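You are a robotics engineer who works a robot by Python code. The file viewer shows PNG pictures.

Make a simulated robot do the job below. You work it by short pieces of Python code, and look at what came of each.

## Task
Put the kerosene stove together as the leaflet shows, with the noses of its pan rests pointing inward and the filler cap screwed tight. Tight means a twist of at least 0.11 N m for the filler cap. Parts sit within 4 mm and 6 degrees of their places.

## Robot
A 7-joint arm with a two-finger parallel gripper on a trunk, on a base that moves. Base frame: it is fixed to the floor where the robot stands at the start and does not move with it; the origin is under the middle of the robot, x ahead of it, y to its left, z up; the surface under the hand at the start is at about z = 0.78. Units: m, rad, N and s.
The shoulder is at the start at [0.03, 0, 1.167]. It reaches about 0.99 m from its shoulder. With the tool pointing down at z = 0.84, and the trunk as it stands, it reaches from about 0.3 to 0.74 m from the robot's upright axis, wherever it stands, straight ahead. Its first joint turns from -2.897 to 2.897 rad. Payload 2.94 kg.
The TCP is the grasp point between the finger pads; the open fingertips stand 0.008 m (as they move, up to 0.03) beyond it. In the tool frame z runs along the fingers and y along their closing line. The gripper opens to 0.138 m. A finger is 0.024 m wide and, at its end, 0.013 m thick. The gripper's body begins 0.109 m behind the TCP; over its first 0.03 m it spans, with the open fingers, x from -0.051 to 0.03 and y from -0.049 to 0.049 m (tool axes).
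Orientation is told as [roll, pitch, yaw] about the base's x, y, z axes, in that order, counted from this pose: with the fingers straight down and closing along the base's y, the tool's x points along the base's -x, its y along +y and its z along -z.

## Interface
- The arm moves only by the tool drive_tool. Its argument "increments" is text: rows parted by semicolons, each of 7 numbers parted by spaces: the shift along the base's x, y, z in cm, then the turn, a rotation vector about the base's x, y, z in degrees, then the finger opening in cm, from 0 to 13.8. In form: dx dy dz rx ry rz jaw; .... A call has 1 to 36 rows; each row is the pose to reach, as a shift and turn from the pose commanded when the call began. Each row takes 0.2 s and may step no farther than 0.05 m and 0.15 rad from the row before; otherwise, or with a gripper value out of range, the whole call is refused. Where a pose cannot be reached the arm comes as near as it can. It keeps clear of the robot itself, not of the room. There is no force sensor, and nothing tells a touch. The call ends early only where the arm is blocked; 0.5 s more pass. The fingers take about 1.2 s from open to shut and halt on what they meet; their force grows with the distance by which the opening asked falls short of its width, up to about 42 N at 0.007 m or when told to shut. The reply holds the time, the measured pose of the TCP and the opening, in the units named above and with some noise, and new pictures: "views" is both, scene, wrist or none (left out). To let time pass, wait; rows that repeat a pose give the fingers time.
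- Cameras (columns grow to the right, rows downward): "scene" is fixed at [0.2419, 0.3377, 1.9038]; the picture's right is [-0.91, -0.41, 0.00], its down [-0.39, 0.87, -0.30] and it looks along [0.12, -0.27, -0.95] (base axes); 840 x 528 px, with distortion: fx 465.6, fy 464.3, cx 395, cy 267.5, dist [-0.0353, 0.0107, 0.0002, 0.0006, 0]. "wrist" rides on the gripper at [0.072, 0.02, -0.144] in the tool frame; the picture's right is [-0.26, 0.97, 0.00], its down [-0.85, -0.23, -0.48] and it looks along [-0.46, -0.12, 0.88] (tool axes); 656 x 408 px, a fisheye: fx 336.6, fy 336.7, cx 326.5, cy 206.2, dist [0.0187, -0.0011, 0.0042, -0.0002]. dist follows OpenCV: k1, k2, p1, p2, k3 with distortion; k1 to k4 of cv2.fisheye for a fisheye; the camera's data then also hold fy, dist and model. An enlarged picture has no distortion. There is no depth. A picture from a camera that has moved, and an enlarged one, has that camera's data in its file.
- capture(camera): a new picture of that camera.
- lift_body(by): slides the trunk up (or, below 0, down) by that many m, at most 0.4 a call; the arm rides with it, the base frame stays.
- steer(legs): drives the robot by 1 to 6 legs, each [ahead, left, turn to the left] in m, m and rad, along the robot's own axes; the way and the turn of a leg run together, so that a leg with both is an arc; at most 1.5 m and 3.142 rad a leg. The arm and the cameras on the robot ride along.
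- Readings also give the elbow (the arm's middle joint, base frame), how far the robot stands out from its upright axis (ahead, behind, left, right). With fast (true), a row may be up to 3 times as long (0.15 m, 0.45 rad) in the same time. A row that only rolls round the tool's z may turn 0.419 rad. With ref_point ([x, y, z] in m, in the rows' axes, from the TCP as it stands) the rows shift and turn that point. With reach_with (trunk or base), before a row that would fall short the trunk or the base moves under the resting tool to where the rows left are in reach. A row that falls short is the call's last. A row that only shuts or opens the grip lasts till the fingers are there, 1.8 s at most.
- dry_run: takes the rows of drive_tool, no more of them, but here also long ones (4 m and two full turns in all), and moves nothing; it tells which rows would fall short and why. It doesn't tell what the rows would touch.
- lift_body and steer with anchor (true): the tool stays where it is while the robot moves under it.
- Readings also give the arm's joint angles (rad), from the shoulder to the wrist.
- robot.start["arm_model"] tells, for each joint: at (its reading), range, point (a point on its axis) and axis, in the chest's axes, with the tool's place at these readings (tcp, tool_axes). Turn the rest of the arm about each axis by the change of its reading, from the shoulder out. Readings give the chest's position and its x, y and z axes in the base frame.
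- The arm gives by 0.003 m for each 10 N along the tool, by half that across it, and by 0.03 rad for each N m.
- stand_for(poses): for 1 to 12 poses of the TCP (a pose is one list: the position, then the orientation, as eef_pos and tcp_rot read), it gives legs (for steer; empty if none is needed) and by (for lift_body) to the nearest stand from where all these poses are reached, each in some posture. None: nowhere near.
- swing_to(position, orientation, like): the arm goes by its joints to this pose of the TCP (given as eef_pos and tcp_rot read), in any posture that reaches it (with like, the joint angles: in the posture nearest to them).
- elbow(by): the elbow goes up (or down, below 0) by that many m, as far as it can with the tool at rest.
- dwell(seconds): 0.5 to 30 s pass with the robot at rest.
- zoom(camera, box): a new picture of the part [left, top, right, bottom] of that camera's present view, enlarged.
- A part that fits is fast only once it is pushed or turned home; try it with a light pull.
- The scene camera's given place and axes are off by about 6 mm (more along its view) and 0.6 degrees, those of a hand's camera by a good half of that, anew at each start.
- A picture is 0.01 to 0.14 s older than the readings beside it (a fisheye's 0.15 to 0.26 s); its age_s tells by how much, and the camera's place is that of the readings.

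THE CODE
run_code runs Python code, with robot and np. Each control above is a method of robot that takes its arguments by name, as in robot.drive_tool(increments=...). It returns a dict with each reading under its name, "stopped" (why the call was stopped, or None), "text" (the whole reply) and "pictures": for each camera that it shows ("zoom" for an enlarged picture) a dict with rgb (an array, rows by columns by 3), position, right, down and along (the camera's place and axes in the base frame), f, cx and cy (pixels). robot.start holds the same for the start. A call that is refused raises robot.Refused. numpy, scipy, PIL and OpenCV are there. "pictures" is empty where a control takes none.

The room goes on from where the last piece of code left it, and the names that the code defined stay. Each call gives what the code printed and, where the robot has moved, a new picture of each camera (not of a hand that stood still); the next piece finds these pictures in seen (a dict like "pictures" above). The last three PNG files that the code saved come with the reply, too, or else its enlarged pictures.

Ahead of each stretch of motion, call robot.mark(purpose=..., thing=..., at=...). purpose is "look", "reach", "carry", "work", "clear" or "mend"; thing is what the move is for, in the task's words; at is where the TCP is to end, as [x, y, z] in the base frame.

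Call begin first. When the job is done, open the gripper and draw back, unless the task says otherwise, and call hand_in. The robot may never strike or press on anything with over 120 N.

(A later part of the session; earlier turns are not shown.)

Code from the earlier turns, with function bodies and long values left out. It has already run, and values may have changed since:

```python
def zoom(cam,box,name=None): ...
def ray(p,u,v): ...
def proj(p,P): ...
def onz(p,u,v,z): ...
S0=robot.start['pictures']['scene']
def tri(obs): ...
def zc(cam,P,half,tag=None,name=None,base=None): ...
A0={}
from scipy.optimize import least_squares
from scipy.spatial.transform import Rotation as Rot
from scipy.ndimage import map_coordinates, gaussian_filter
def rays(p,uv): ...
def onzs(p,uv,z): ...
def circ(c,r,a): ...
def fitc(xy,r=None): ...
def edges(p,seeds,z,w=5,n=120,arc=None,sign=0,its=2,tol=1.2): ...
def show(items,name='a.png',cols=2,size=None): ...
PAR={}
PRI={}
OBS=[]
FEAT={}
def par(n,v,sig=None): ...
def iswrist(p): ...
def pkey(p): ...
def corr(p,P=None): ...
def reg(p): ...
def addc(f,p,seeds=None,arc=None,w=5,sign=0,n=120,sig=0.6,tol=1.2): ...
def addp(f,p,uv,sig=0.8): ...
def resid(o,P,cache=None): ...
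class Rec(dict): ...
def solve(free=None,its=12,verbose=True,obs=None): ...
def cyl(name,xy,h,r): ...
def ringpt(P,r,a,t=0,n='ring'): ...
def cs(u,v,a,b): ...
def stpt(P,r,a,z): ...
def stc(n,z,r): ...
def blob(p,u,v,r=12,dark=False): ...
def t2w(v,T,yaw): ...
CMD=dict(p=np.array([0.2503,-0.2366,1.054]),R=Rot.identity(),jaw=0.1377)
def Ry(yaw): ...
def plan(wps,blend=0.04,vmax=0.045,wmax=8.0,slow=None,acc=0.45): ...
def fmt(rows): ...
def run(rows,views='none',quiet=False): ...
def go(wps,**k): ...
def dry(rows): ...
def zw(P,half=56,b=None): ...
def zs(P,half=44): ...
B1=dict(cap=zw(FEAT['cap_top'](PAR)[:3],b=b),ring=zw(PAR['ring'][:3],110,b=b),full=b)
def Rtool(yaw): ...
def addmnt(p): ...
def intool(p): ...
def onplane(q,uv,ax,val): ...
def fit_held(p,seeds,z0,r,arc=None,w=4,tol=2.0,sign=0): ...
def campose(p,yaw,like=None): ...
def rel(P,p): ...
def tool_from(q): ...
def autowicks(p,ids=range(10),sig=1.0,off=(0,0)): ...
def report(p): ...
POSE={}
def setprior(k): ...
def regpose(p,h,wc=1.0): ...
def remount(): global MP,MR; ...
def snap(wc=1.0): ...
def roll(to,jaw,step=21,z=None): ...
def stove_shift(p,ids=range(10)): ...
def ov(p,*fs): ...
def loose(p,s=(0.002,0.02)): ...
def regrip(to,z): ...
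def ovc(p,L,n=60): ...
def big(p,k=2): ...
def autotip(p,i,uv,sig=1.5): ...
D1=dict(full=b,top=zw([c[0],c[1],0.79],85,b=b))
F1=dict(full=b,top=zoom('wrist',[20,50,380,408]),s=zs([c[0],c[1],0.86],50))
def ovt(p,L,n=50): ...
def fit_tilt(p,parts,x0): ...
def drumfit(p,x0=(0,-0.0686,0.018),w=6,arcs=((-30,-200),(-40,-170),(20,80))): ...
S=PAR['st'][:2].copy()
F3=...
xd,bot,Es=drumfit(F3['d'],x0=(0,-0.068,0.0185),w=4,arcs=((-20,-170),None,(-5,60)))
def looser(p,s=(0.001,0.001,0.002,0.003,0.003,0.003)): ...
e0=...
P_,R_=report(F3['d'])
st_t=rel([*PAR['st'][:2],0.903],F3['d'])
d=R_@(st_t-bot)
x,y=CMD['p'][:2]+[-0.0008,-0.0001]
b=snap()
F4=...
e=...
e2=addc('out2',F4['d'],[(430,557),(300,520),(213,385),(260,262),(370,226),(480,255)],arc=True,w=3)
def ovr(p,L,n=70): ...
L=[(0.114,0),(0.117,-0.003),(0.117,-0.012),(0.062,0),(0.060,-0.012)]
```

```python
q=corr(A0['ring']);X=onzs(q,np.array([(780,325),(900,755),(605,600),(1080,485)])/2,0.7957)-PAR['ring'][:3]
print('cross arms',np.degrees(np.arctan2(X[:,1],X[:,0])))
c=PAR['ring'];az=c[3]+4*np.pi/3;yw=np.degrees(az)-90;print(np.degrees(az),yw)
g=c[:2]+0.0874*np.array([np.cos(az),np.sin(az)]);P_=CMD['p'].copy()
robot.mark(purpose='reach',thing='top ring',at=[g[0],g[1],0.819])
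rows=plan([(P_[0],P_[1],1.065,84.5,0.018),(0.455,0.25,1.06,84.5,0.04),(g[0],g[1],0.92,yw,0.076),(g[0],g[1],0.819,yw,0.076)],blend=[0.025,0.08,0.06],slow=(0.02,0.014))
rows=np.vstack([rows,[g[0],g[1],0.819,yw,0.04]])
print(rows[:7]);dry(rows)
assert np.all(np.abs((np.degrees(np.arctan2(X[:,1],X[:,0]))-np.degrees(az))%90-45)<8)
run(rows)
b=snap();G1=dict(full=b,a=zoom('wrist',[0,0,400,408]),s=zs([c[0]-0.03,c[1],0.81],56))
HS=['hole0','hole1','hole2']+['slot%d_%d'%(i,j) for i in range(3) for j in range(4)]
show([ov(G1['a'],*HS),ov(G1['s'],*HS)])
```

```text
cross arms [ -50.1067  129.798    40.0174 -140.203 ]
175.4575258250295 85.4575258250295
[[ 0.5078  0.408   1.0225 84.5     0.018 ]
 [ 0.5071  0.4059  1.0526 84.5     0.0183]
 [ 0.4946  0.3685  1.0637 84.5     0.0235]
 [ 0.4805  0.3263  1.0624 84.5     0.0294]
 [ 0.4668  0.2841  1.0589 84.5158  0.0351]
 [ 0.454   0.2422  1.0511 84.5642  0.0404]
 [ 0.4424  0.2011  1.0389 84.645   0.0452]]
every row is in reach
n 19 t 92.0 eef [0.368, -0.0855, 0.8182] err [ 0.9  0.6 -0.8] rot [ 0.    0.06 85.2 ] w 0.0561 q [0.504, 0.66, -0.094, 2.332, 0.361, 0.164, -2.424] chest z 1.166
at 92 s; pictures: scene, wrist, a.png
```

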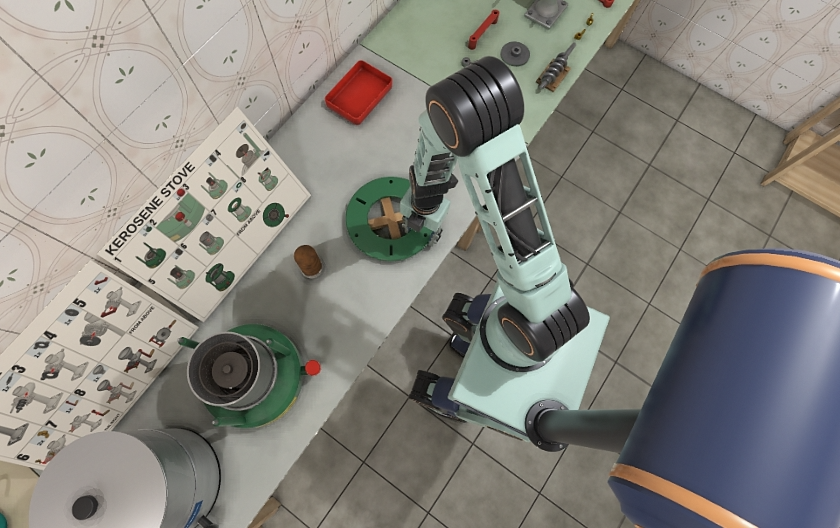

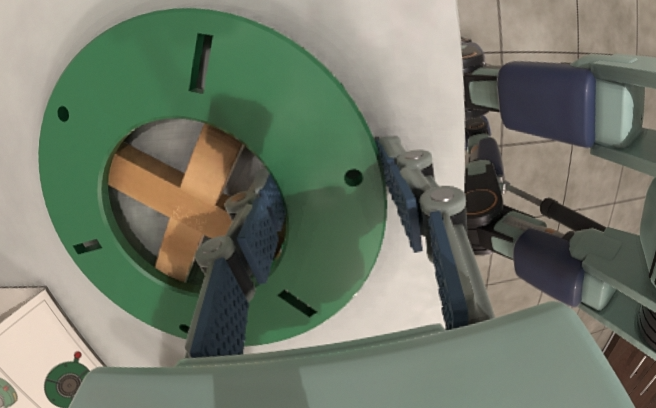

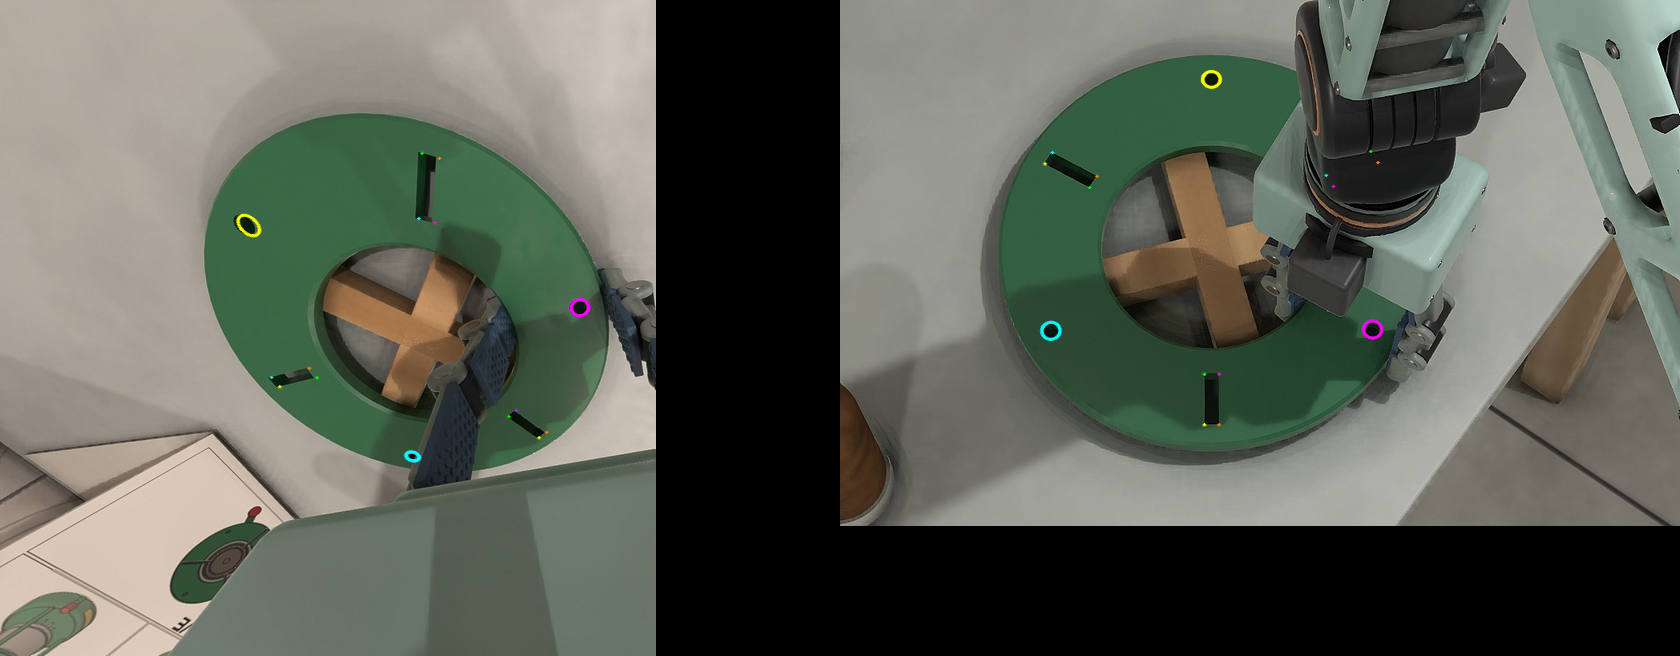

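```python
def ring_model():
    g=PAR['ring_g'];M={}
    for i in range(3):
        a=np.linspace(0,2*np.pi,24,endpoint=False);c=g[0]*np.array([np.cos(i*2*np.pi/3),np.sin(i*2*np.pi/3),0])
        n=np.c_[np.cos(a),np.sin(a),0*a];M['h%d'%i]=(c+g[1]*n,n)
        az=i*2*np.pi/3+np.pi/3;er=np.array([np.cos(az),np.sin(az),0]);et=np.array([-np.sin(az),np.cos(az),0]);P=[];Nn=[]
        for r in np.linspace(g[4]+0.002,g[5]-0.002,8):
            for s in(1,-1): P.append(r*er+s*g[6]*et);Nn.append(s*et)
        for t in np.linspace(-0.0025,0.0025,4):
            P.append(g[4]*er+t*et);Nn.append(-er);P.append(g[5]*er+t*et);Nn.append(er)
        M['s%d'%i]=(np.array(P),np.array(Nn))
    return M
def search(p,im,P,Nn,w,sign=1,thr=2.0):
    A=proj(p,P);ax=np.cross([0,0,1.],Nn) if not isinstance(Nn,tuple) else Nn[1]
    Nw=Nn if not isinstance(Nn,tuple) else Nn[0]
    T=proj(p,P+1e-4*ax)-A;N=np.c_[T[:,1],-T[:,0]];N/=np.linalg.norm(N,axis=1)[:,None];N*=np.sign(((proj(p,P+1e-4*Nw)-A)*N).sum(1))[:,None]
    s=np.arange(-w,w+.01,.25);pts=A[:,None]+s[None,:,None]*N[:,None]
    ok=(A[:,0]>w+1)&(A[:,1]>w+1)&(A[:,0]<im.shape[1]-w-2)&(A[:,1]<im.shape[0]-w-2)
    v=np.stack([map_coordinates(im[...,k],[pts[...,1],pts[...,0]],order=1,mode='nearest') for k in range(3)],-1)
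    g=(v[:,4:]-v[:,:-4]);g=np.pad(g,((0,0),(2,2),(0,0)))
    G=np.linalg.norm(g,axis=2) if sign==0 else sign*g.sum(2)/1.7
    j=G.argmax(1);ok&=(j>2)&(j<len(s)-3)&(G.max(1)>thr)
    return pts[np.arange(len(A)),j],N,ok
def fit_model(items,x0,ws=(30,12,5,3),prior=None,sign=1):
    """items: (pic with pose in the wanted frame, (P,N)). x = pos(3)+rotvec(3)"""
    x=np.array(x0,float);ims=[gaussian_filter(p['rgb'].astype(float),(1,1,0)) for p,_ in items]
    for w in ws:
        R=Rot.from_rotvec(x[3:]).as_matrix();D=[]
        for (p,(P,Nn)),im in zip(items,ims):
            if isinstance(Nn,tuple): Nr=(Nn[0]@R.T,Nn[1]@R.T)
            else: Nr=(Nn@R.T,np.cross([0,0,1.],Nn)@R.T)
            E,N,ok=search(p,im,P@R.T+x[:3],Nr,w,sign);D.append((p,P[ok],E[ok],N[ok]))
        def f(y):
            R=Rot.from_rotvec(y[3:]).as_matrix()
            o=[((proj(p,P@R.T+y[:3])-E)*N).sum(1) for p,P,E,N in D if len(P)]
            if prior is not None: o.append(np.clip((y-np.array(x0))/prior,-1e9,1e9))
            return np.concatenate(o)
        s=least_squares(f,x,loss='soft_l1' if w>6 else 'cauchy',f_scale=max(0.7,w/6),x_scale=[.001]*3+[.01]*3);x=s.x
    r=f(x);print('n',[len(d[1]) for d in D],'median |res| %.2f'%np.median(np.abs(r)))
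    return x,[d[2] for d in D]
RM=ring_model()
def ring_in_hand(x0,keys=('h0','h2','s0','s1','s2'),ws=(30,12,5,3),name='a.png'):
    b=robot.capture(camera='wrist')['pictures']['wrist'];tb=intool(b);R=Rot.from_rotvec(x0[3:]).as_matrix();items=[];raw=[]
    for k in keys:
        p=zc('wrist',RM[k][0].mean(0)@R.T+x0[:3],56,base=tb);raw.append(p);items.append((intool(p),RM[k]))
    x,Es=fit_model(items,x0,ws)
    show([(p,[E]) for p,E in zip(raw,Es)],name,cols=3)
    R=Rot.from_rotvec(x[3:]).as_matrix()
    print('centre',x[:3],'normal',R[:,2],'holes',[np.round(x[:3]+R@RM['h%d'%i][0].mean(0),4) for i in range(3)])
    return x
G1['st']=zs([0.576,0.40,0.95],56);G1['rests']=zs([0.275,-0.36,0.81])
Rt=Rtool(CMD['yaw']);x0=np.r_[Rt.T@(PAR['ring'][:3]-CMD['p']),Rot.from_matrix(Rt.T@Rot.from_euler('z',PAR['ring'][3]).as_matrix()).as_rotvec()]
xr0=ring_in_hand(x0,name='b.png')
robot.mark(purpose='carry',thing='top ring',at=[0.525,0.330,1.015])
P_=CMD['p'].copy();go([(P_[0],P_[1],0.86,yw,0.04)],vmax=0.02)
b=snap();looser(b);xr1=ring_in_hand(xr0)
```

```text
n [24, 24, 23, 24, 19] median |res| 0.28
centre [ 0.0002 -0.0878  0.012 ] normal [ 0.0001 -0.0004 -1.    ] holes [array([ 0.0866, -0.1381,  0.0121]), array([-0.0866, -0.1374,  0.0121]), array([0.0006, 0.0122, 0.012 ])]
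n 5 t 93.7 eef [0.3663, -0.0859, 0.8604] err [-0.8  0.2  0.4] rot [ 0.06  0.   85.71] w 0.0561 q [0.417, 0.539, -0.192, 2.351, 0.367, 0.278, -2.435] chest z 1.1684
n [24, 16, 18, 24, 17] median |res| 0.26
centre [ 0.0001 -0.0878  0.012 ] normal [ 0.0003 -0.0006 -1.    ] holes [array([ 0.0865, -0.1382,  0.0121]), array([-0.0867, -0.1374,  0.012 ]), array([0.0006, 0.0122, 0.012 ])]
at 94 s; pictures: scene, wrist, b.png, a.png
```

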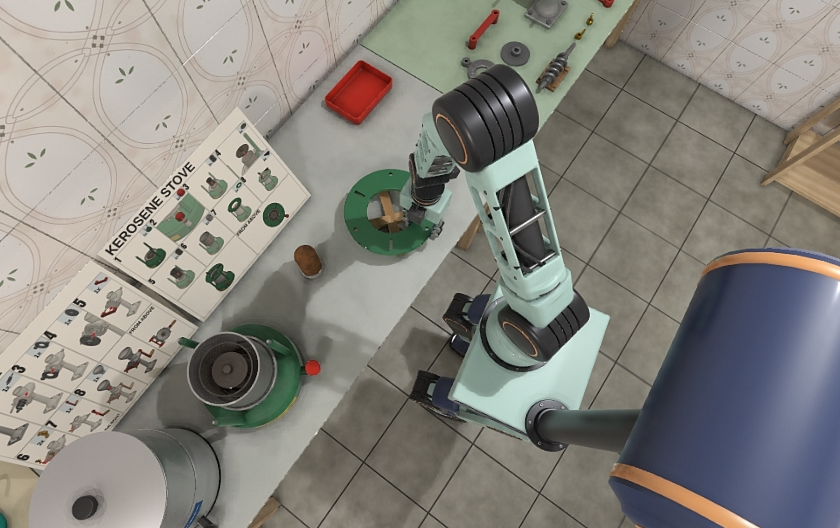

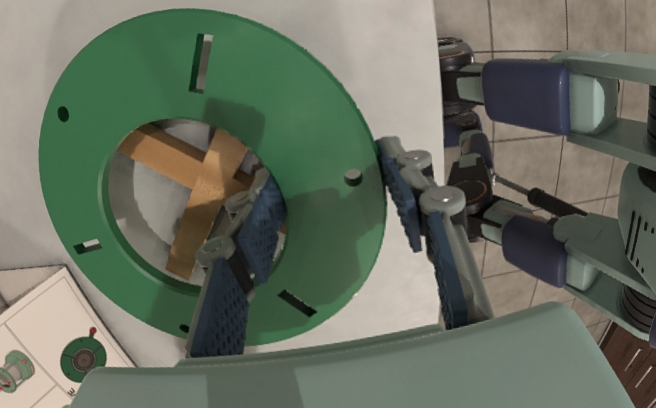

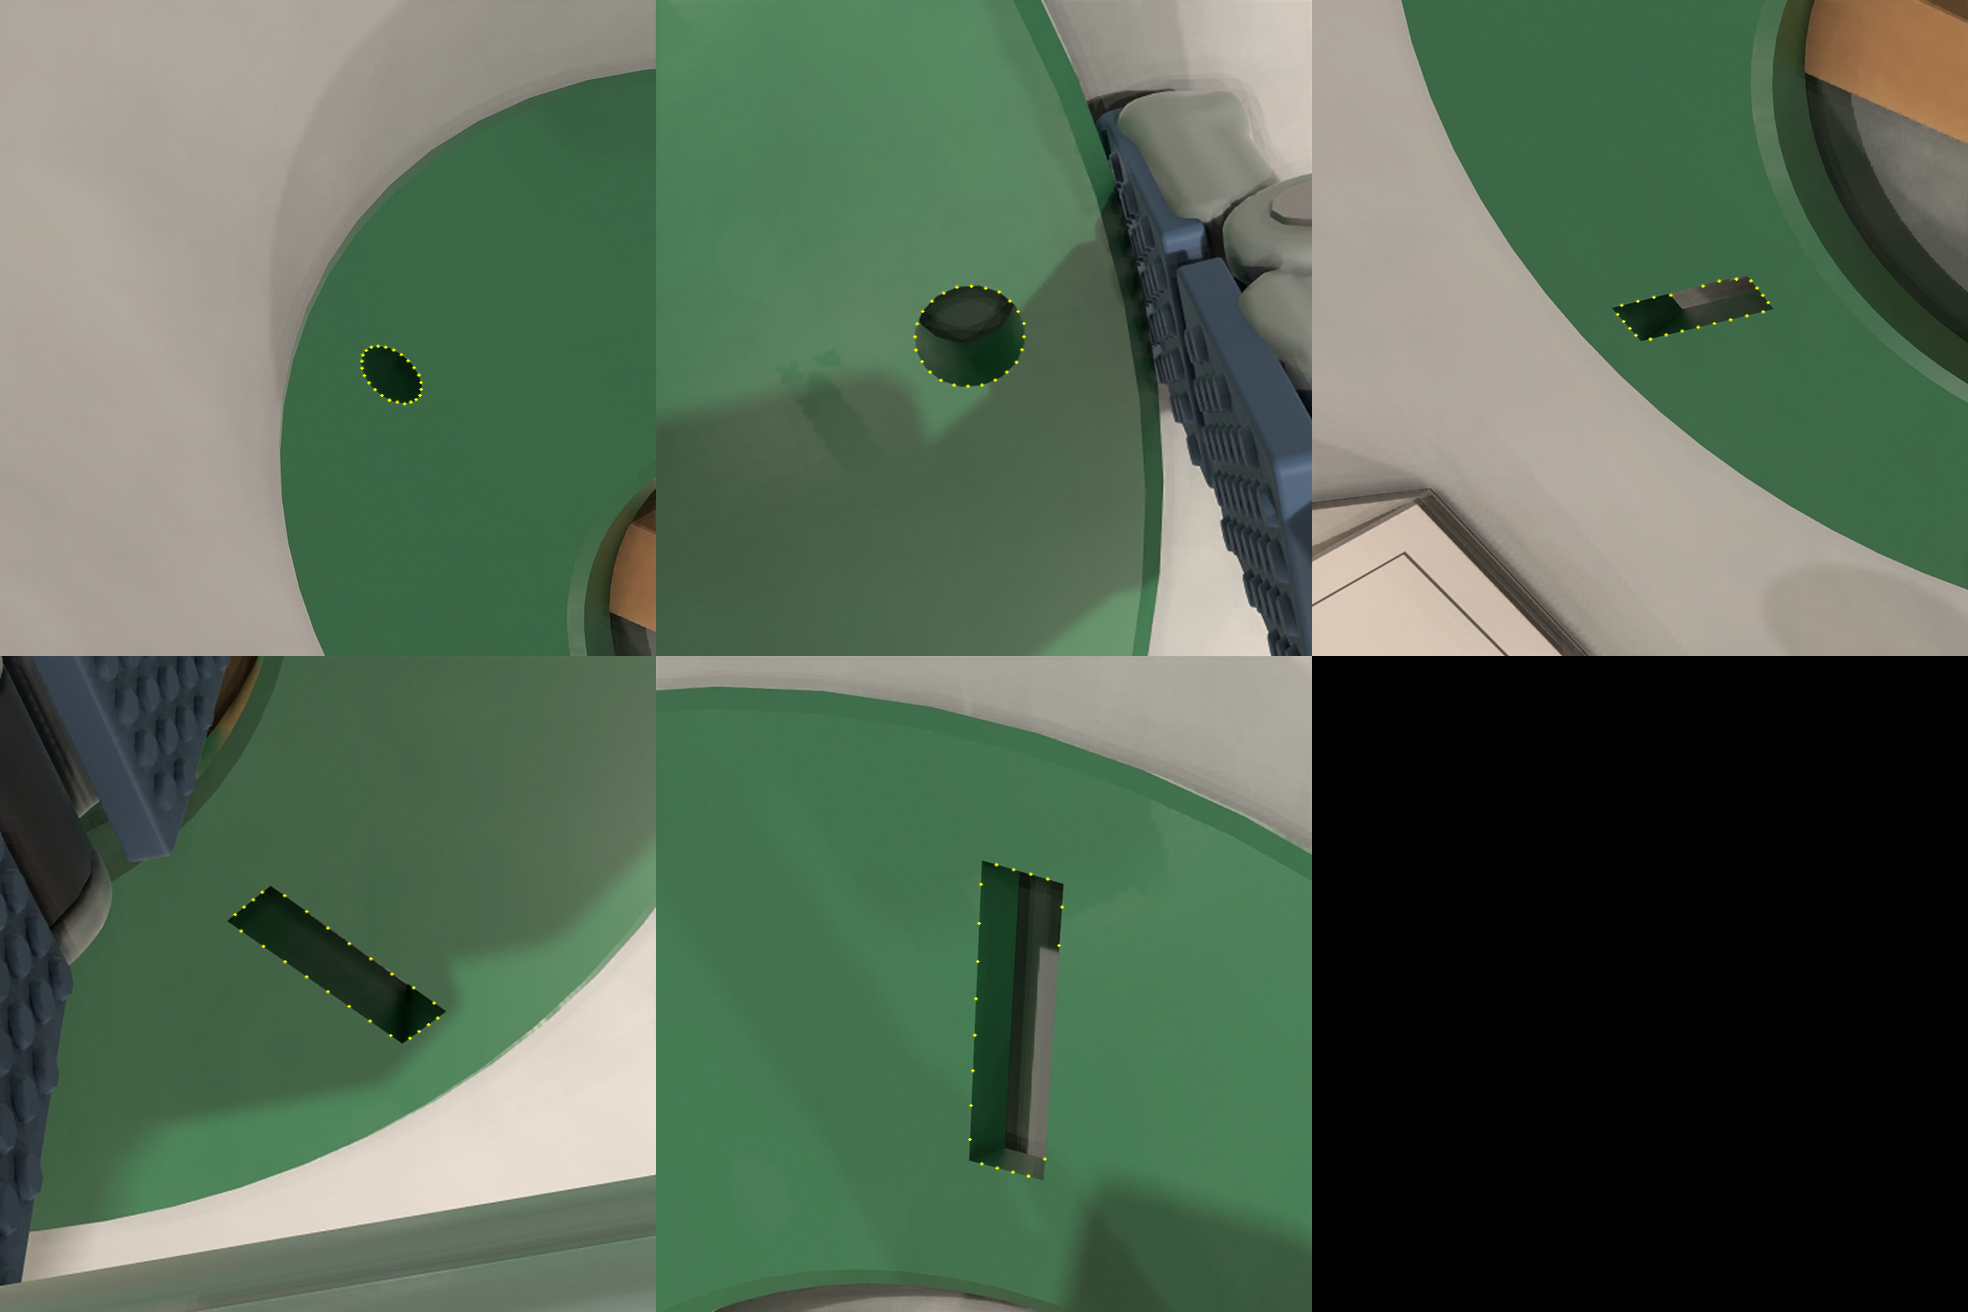

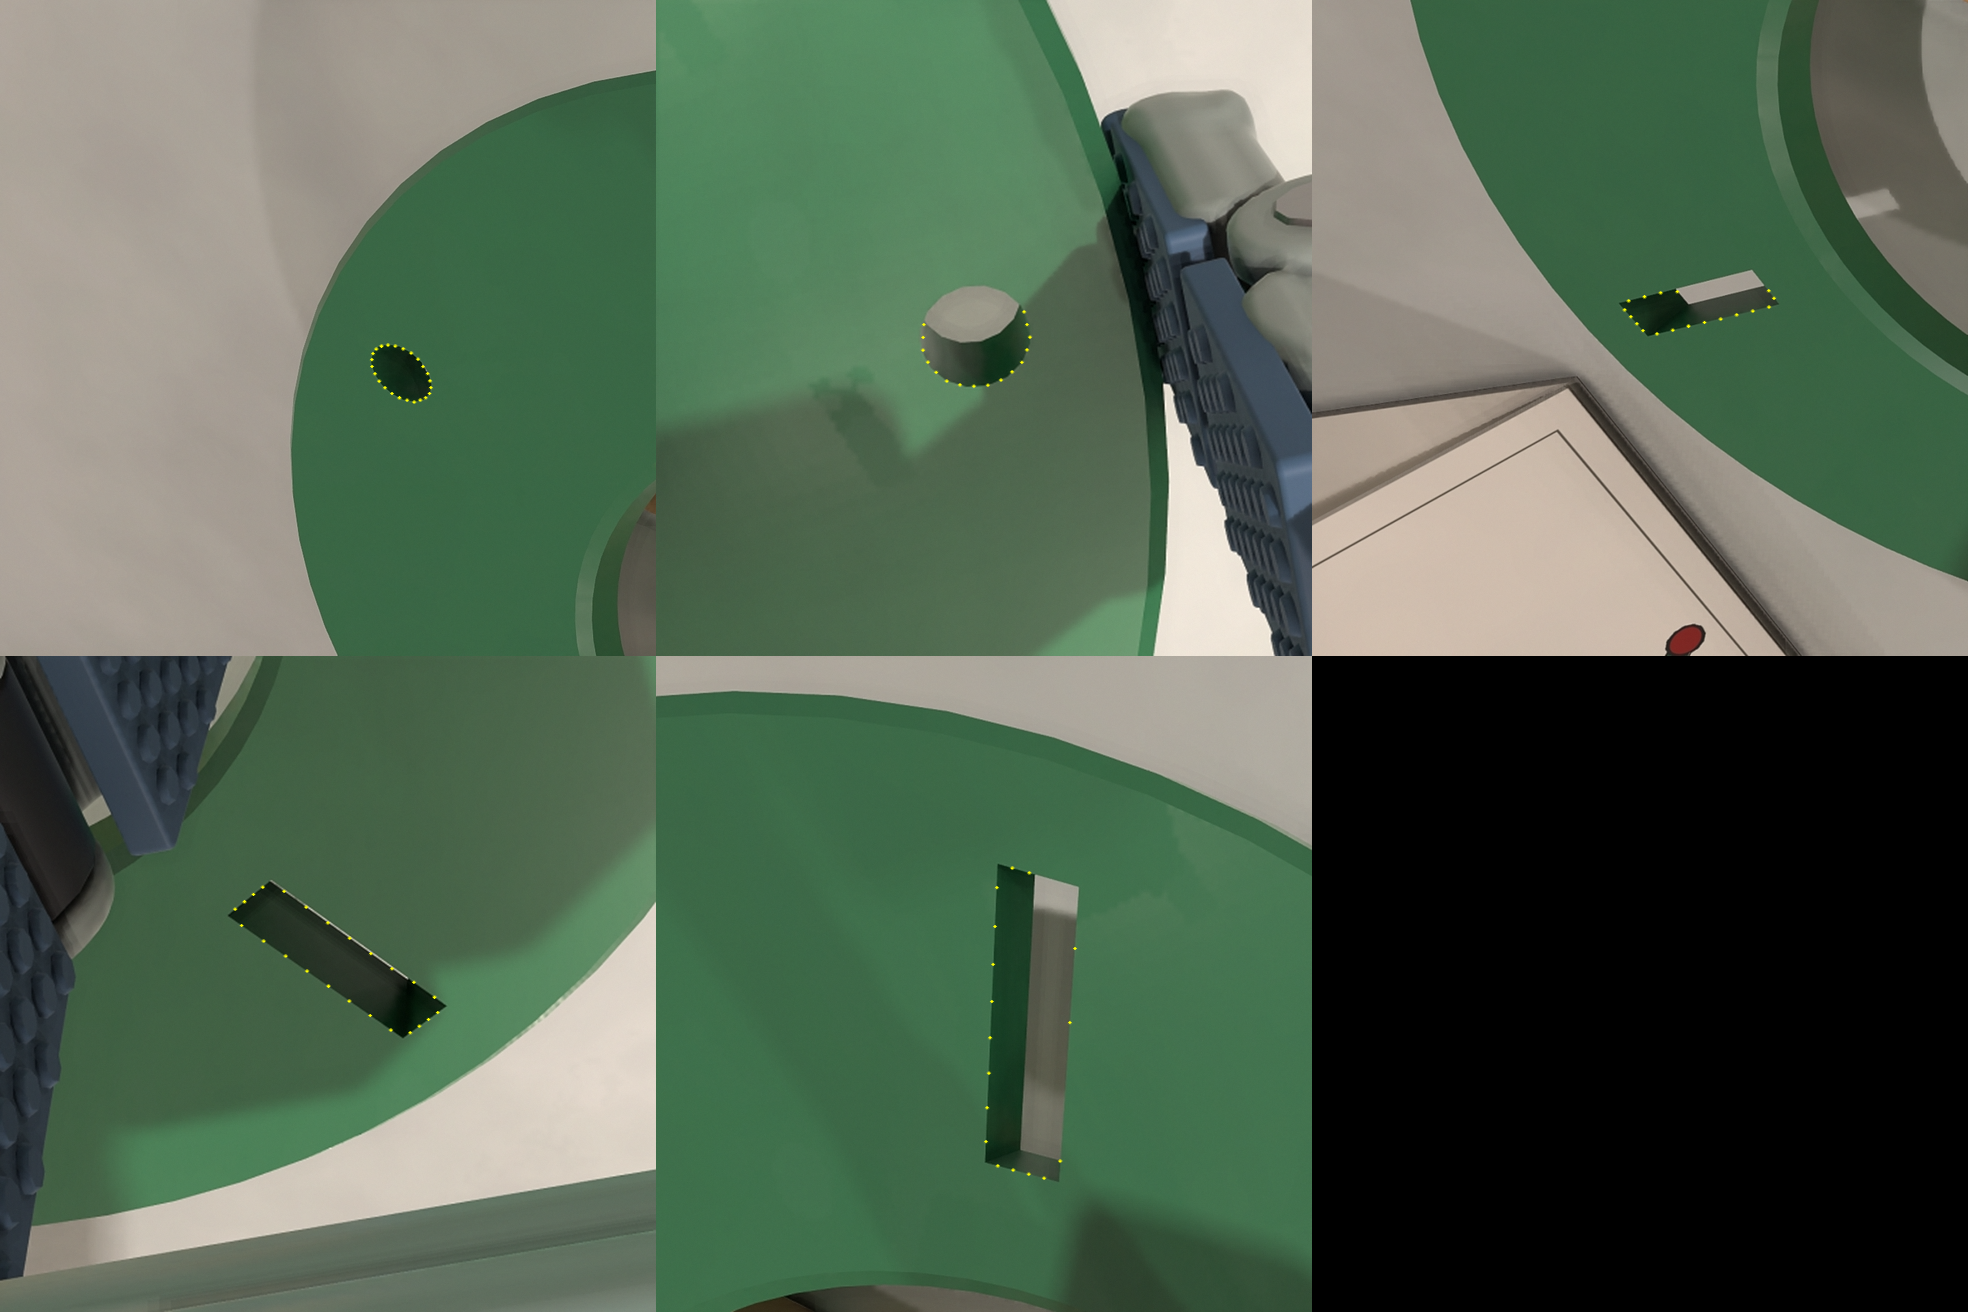

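```python
qs=corr(S0)
X=np.array([onz(qs,u,v,0.78) for u,v in [(150,428),(185,429),(212,450),(221,485)]]);print('pot base',fitc(X[:,:2])[0])
for zz in (1.05,1.1,1.15):
    X=np.array([onz(qs,u,v,zz) for u,v in [(45,470),(70,440),(110,431),(145,450),(167,500)]]);print('pot lid',zz,fitc(X[:,:2])[0])
par('capf',[0.4464,0.3263,0.863],[0.0005,0.0005,0.02]);FEAT['capf']=lambda P:np.r_[P['capf'],P['captop_r']]
p=G1['st'];Es=[addc('dr2',p,w=3,n=120),addc('out2',p,w=3,n=120,arc=(-120,120)),addc('lid2',p,w=3,n=100)];OBS.pop();OBS.pop()
show([ov(p,'dr2','out2','lid2','capf','tip0','tip1','tip2'),(p,Es)],cols=1)
def ring_target(xr):
    R=Rot.from_rotvec(xr[3:]).as_matrix();H=np.array([xr[:3]+R@RM['h%d'%i][0].mean(0) for i in range(3)])
    Tp=np.array([FEAT['tip%d'%i](PAR) for i in (1,2,0)])
    f=lambda y:((H@Rtool(y[2]).T)[:,:2]+y[:2]-Tp[:,:2]).ravel()*1000
    s=least_squares(f,[0.52,0.33,144],x_scale=[.001,.001,1]);print(s.x,f(s.x));return s.x
tg=ring_target(xr1)
rows=plan([(P_[0]+0.005,P_[1]+0.01,0.93,yw+2,0.04),(0.45,0.13,1.08,115,0.04),(tg[0],tg[1],1.08,tg[2],0.04),(tg[0],tg[1],1.044,tg[2],0.04)],blend=[0.05,0.08,0.025],slow=(0.008,0.005),vmax=0.04,acc=0.35)
rows=np.vstack([rows,rows[-1]]);print(rows);dry(rows)
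```

```text
pot base [0.6436 0.714  0.1396]
pot lid 1.05 [0.6315 0.693  0.1246]
pot lid 1.1 [0.6085 0.6717 0.1173]
pot lid 1.15 [0.5855 0.6504 0.11  ]
dr2 118 [0.5767 0.4019 0.071 ] sd 0.07
out2 117 [0.5767 0.4024 0.0533] sd 0.09
lid2 100 [0.5767 0.4022 0.036 ] sd 0.12
[  0.5242   0.3306 144.226 ] [-0. -0. -0. -0.  0.  0.]
[[  0.3676  -0.0851   0.8669  85.6535   0.04  ]
 [  0.3691  -0.0822   0.8864  86.2304   0.04  ]
 [  0.3733  -0.0722   0.9171  87.8098   0.04  ]
 [  0.3818  -0.0504   0.9472  90.8784   0.04  ]
 [  0.3928  -0.0214   0.9698  94.7631   0.04  ]
 [  0.404    0.0082   0.9914  98.7267   0.04  ]
 [  0.4152   0.0379   1.013  102.6903   0.04  ]
 [  0.4264   0.0675   1.0345 106.6539   0.04  ]
 [  0.4381   0.0985   1.0539 110.8439   0.04  ]
 [  0.4505   0.1318   1.0682 115.4557   0.04  ]
 [  0.4636   0.1668   1.0769 120.4076   0.04  ]
 [  0.4769   0.2026   1.0799 125.5749   0.04  ]
 [  0.4902   0.2385   1.08   130.8155   0.04  ]
 [  0.5035   0.2745   1.08   136.0571   0.04  ]
 [  0.5164   0.3094   1.0799 141.1402   0.04  ]
 [  0.5236   0.3289   1.0665 143.9819   0.04  ]
 [  0.5242   0.3306   1.0531 144.226    0.04  ]
 [  0.5242   0.3306   1.0481 144.226    0.04  ]
 [  0.5242   0.3306   1.044  144.226    0.04  ]
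 [  0.5242   0.3306   1.044  144.226    0.04  ]]
every row is in reach
at 94 s; pictures: scene, wrist, a.png
```

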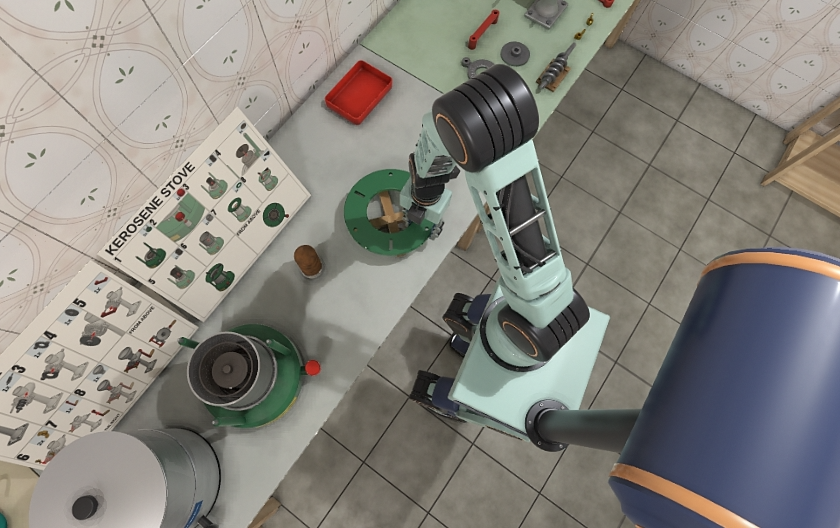

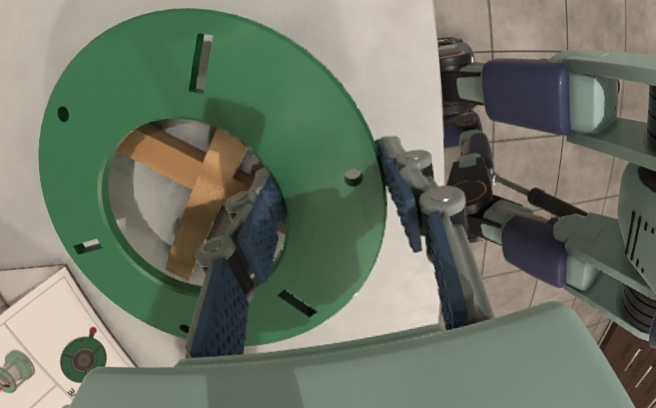

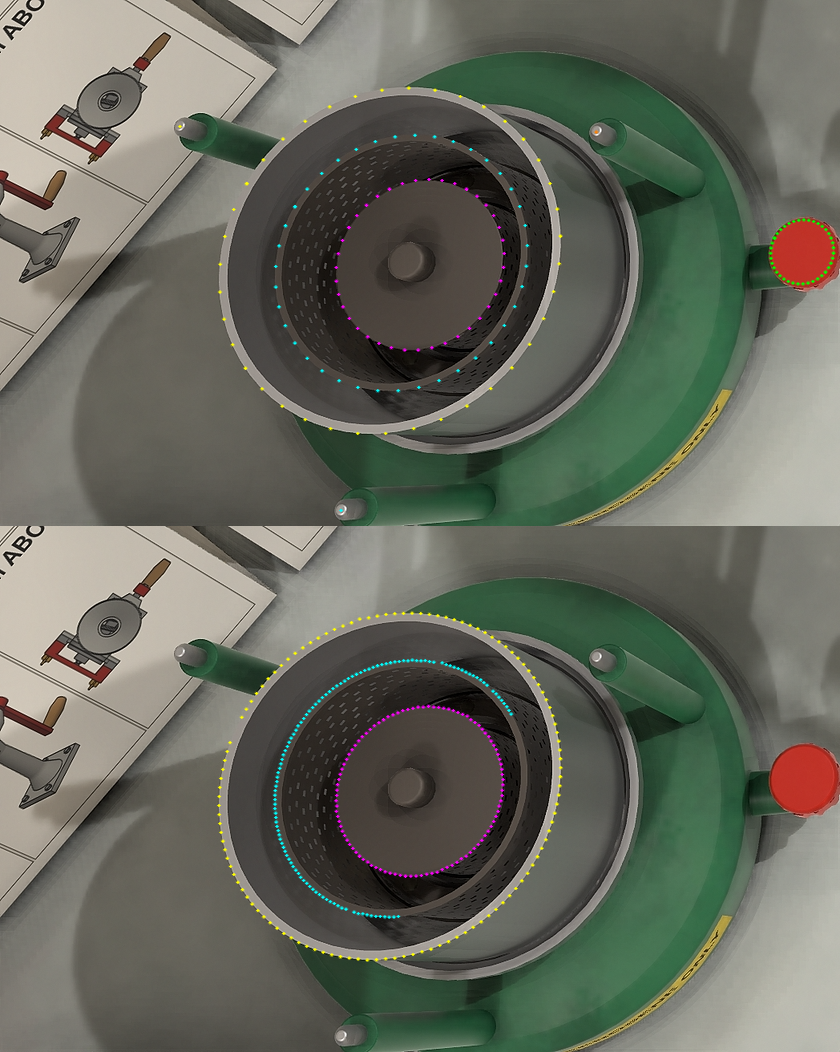

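```python
run(rows)
b=snap();G2=dict(full=b,c=zoom('wrist',[100,110,290,300]),cap=zw(PAR['capf'],56,b=b),s=zs([0.576,0.40,1.0],60))
xr2=ring_in_hand(xr1,ws=(12,5,3),name='b.png')
show([ov(G2['c'],'dr2','out2','lid2'),ov(G2['cap'],'capf'),(G2['s'],[])])
```

```text
n 20 t 97.9 eef [0.5242, 0.3304, 1.043] err [-0.  -0.2 -1. ] rot [  0.34   0.23 144.04] w 0.0561 q [-0.424, 0.431, 0.082, 1.726, -0.047, 0.988, -1.988] chest z 1.1679
n [24, 16, 19, 24, 22] median |res| 0.35
centre [ 0.0001 -0.0878  0.0121] normal [ 0.0006 -0.0002 -1.    ] holes [array([ 0.0864, -0.1382,  0.0121]), array([-0.0868, -0.1374,  0.012 ]), array([0.0005, 0.0121, 0.0121])]
at 98 s; pictures: scene, wrist, b.png, a.png
```

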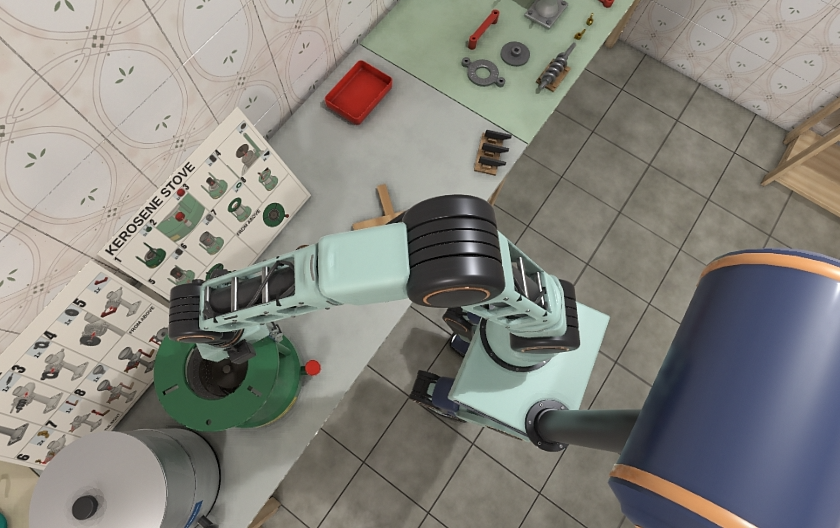

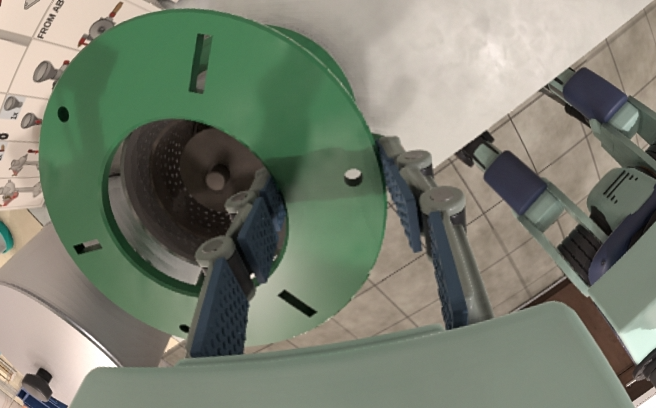

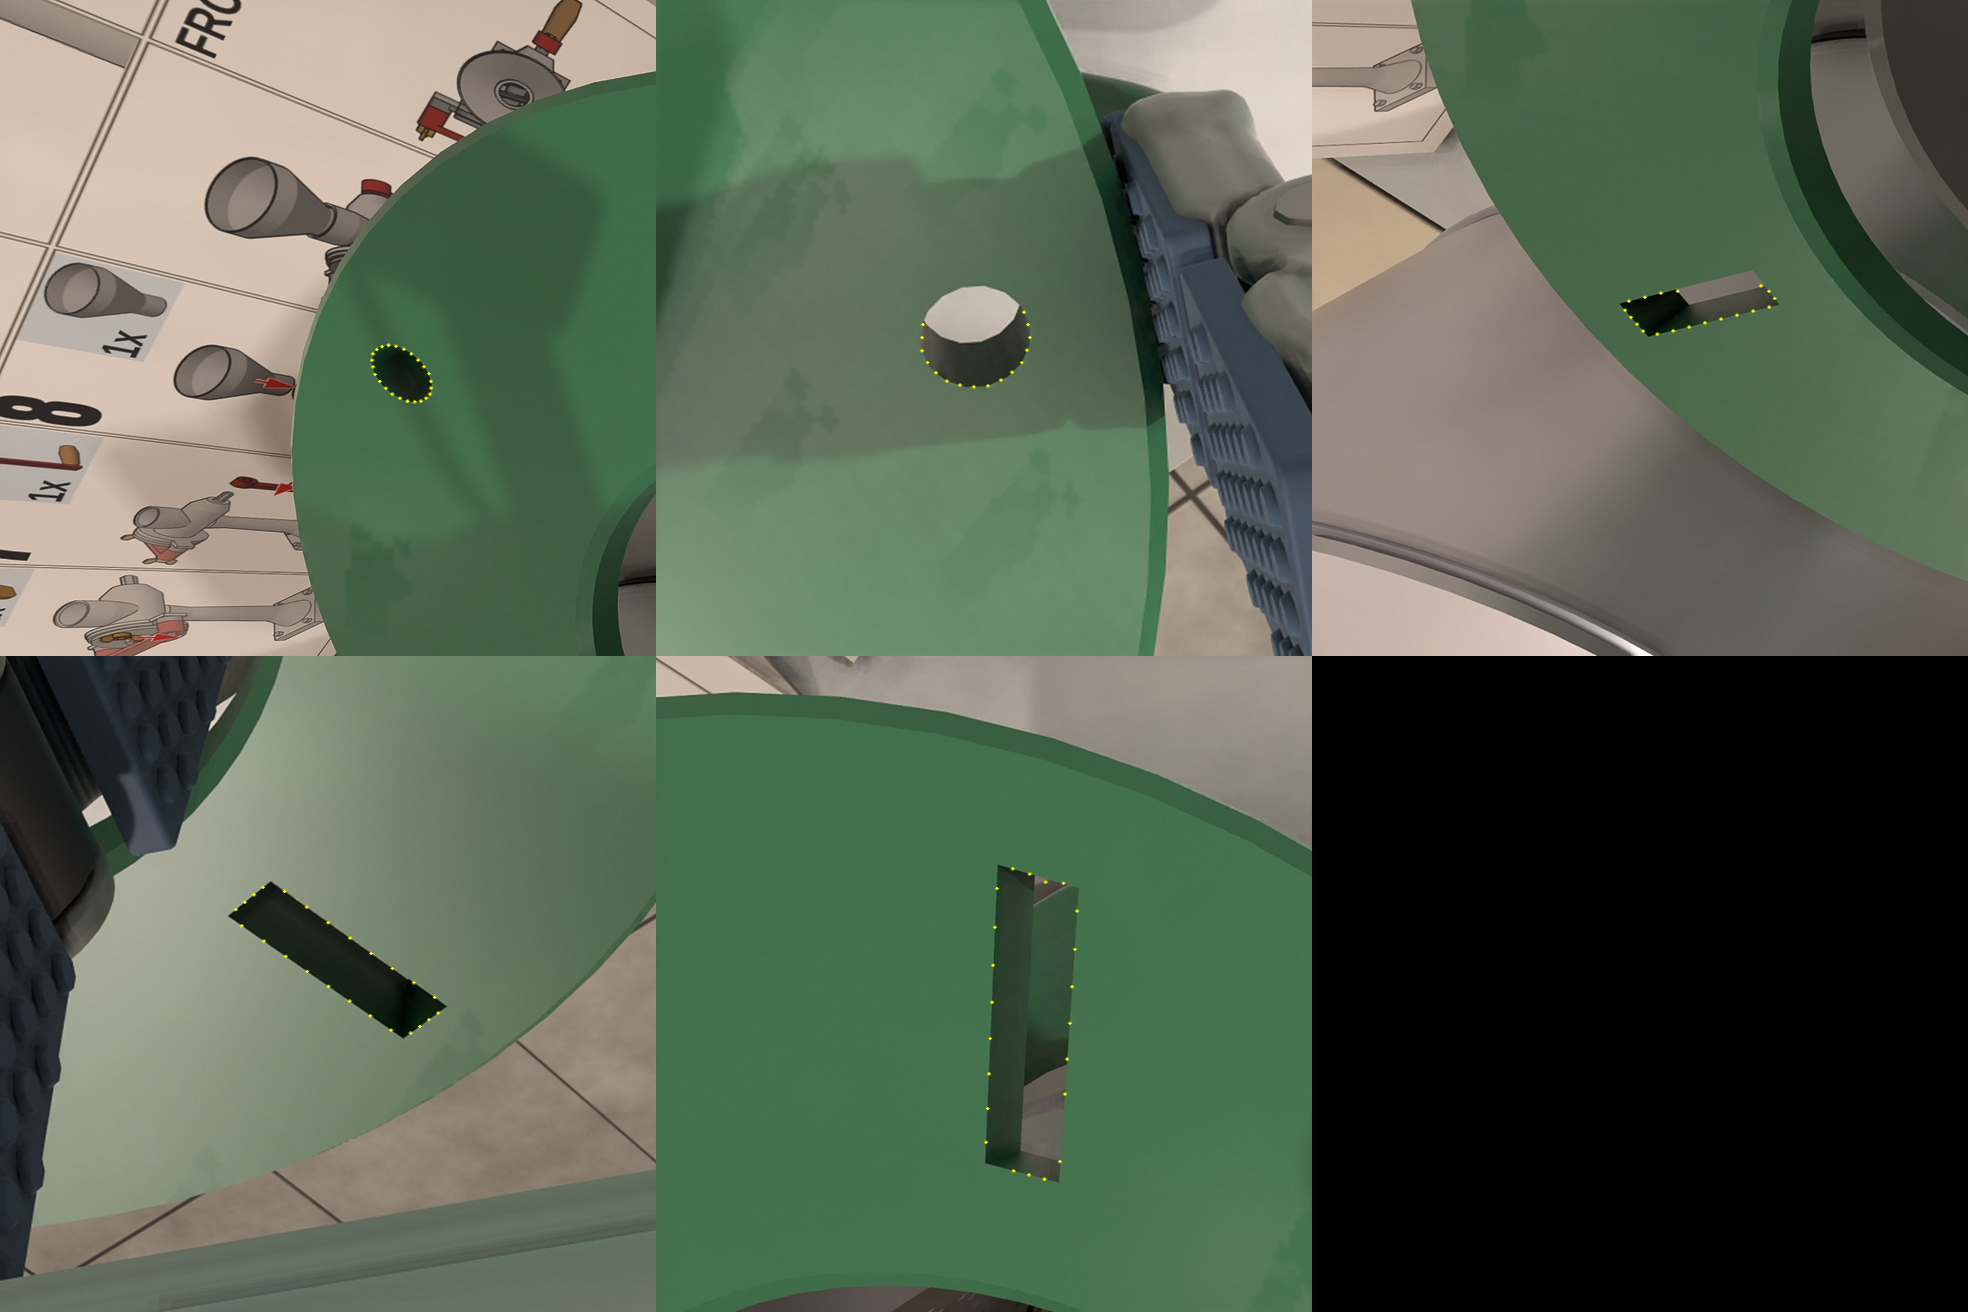

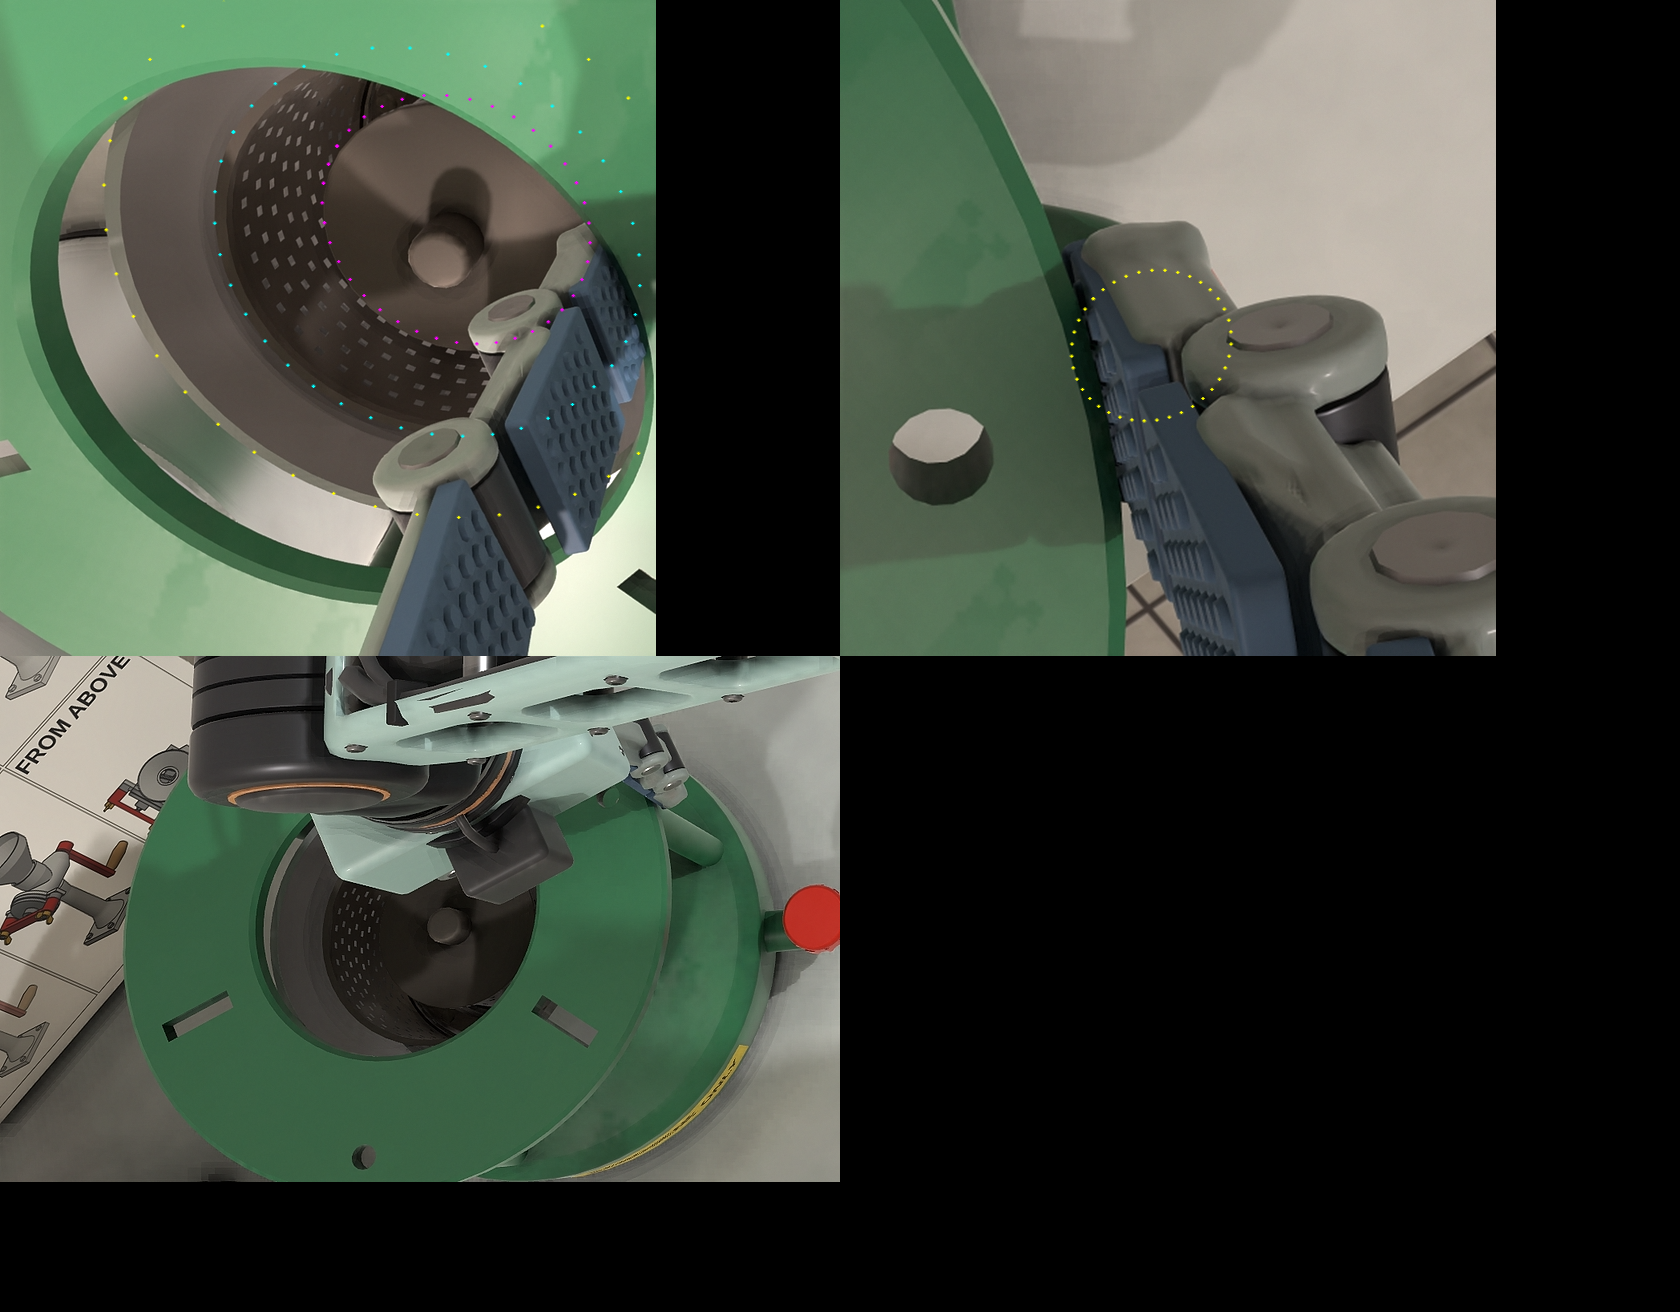

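```python
p=G2['c']
e1=addc('lid2',p,[(395,106),(345,140),(323,200),(345,280),(410,337),(460,348)],arc=True,w=3)
e2=addc('dr2',p,[(118,120),(104,200),(125,300),(190,400),(270,466),(350,504)],arc=True,w=3)
solve(verbose=['st','lid2','dr2']);P_,R_=report(p)
def ringworld(P_,R_,xr):
    R=R_@Rot.from_rotvec(xr[3:]).as_matrix();return np.r_[P_+R_@xr[:3],Rot.from_matrix(R).as_rotvec()]
def ringerr(xw):
    R=Rot.from_rotvec(xw[3:]).as_matrix();H=np.array([xw[:3]+R@RM['h%d'%i][0].mean(0) for i in range(3)])
    Tp=np.array([FEAT['tip%d'%i](PAR) for i in (1,2,0)]);print('holes - tips mm\n',np.round((H-Tp)*1000,2));return H-Tp
xw=ringworld(P_,R_,xr2);ringerr(xw)
sa=zs([0.56,0.43,1.03],44);sb=zs([0.58,0.37,1.03],44)
items=[(corr(sa),RM[k]) for k in ('h1','s0','s1')]+[(corr(sb),RM['h2'])]
xs,Es=fit_model(items,xw,ws=(5,3,3),prior=np.array([0.01,0.01,0.0002,0.001,0.001,0.1]),sign=0);ringerr(xs)
show([(p,[e1,e2]),(sa,Es[:3]),(sb,Es[3:])])
```

```text
lid2 97 [0.5752 0.404  0.0365] sd 0.09
dr2 117 [0.5763 0.4023 0.0709] sd 0.05
st [ 0.5756  0.4018 -2.1905] +- [0.2 0.2 0.7]
lid2 [0.5751 0.4023 0.9535] +- [0.3 0.2 2.3]
dr2 [0.5765 0.4021 0.9874] +- [0.2 0.2 2.3]
bad [(7, 'knob_top', 2.4), (10, 'lid_top', 1.1), (108, 'tip0', 2.3)]
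tool [0.5248 0.3298 1.0436] minus cmd [ 0.6  -0.76 -0.41] rot err deg [-0.25 -0.03 -0.12]
holes - tips mm
 [[ 0.73 -1.07 21.23]
 [ 0.93 -0.81 20.81]
 [ 0.6  -0.77 21.55]]
n [24, 24, 23, 14] median |res| 0.47
holes - tips mm
 [[ 0.51 -0.51 21.24]
 [ 0.56 -0.45 20.78]
 [ 0.48 -0.44 21.52]]
at 98 s; pictures: a.png
```

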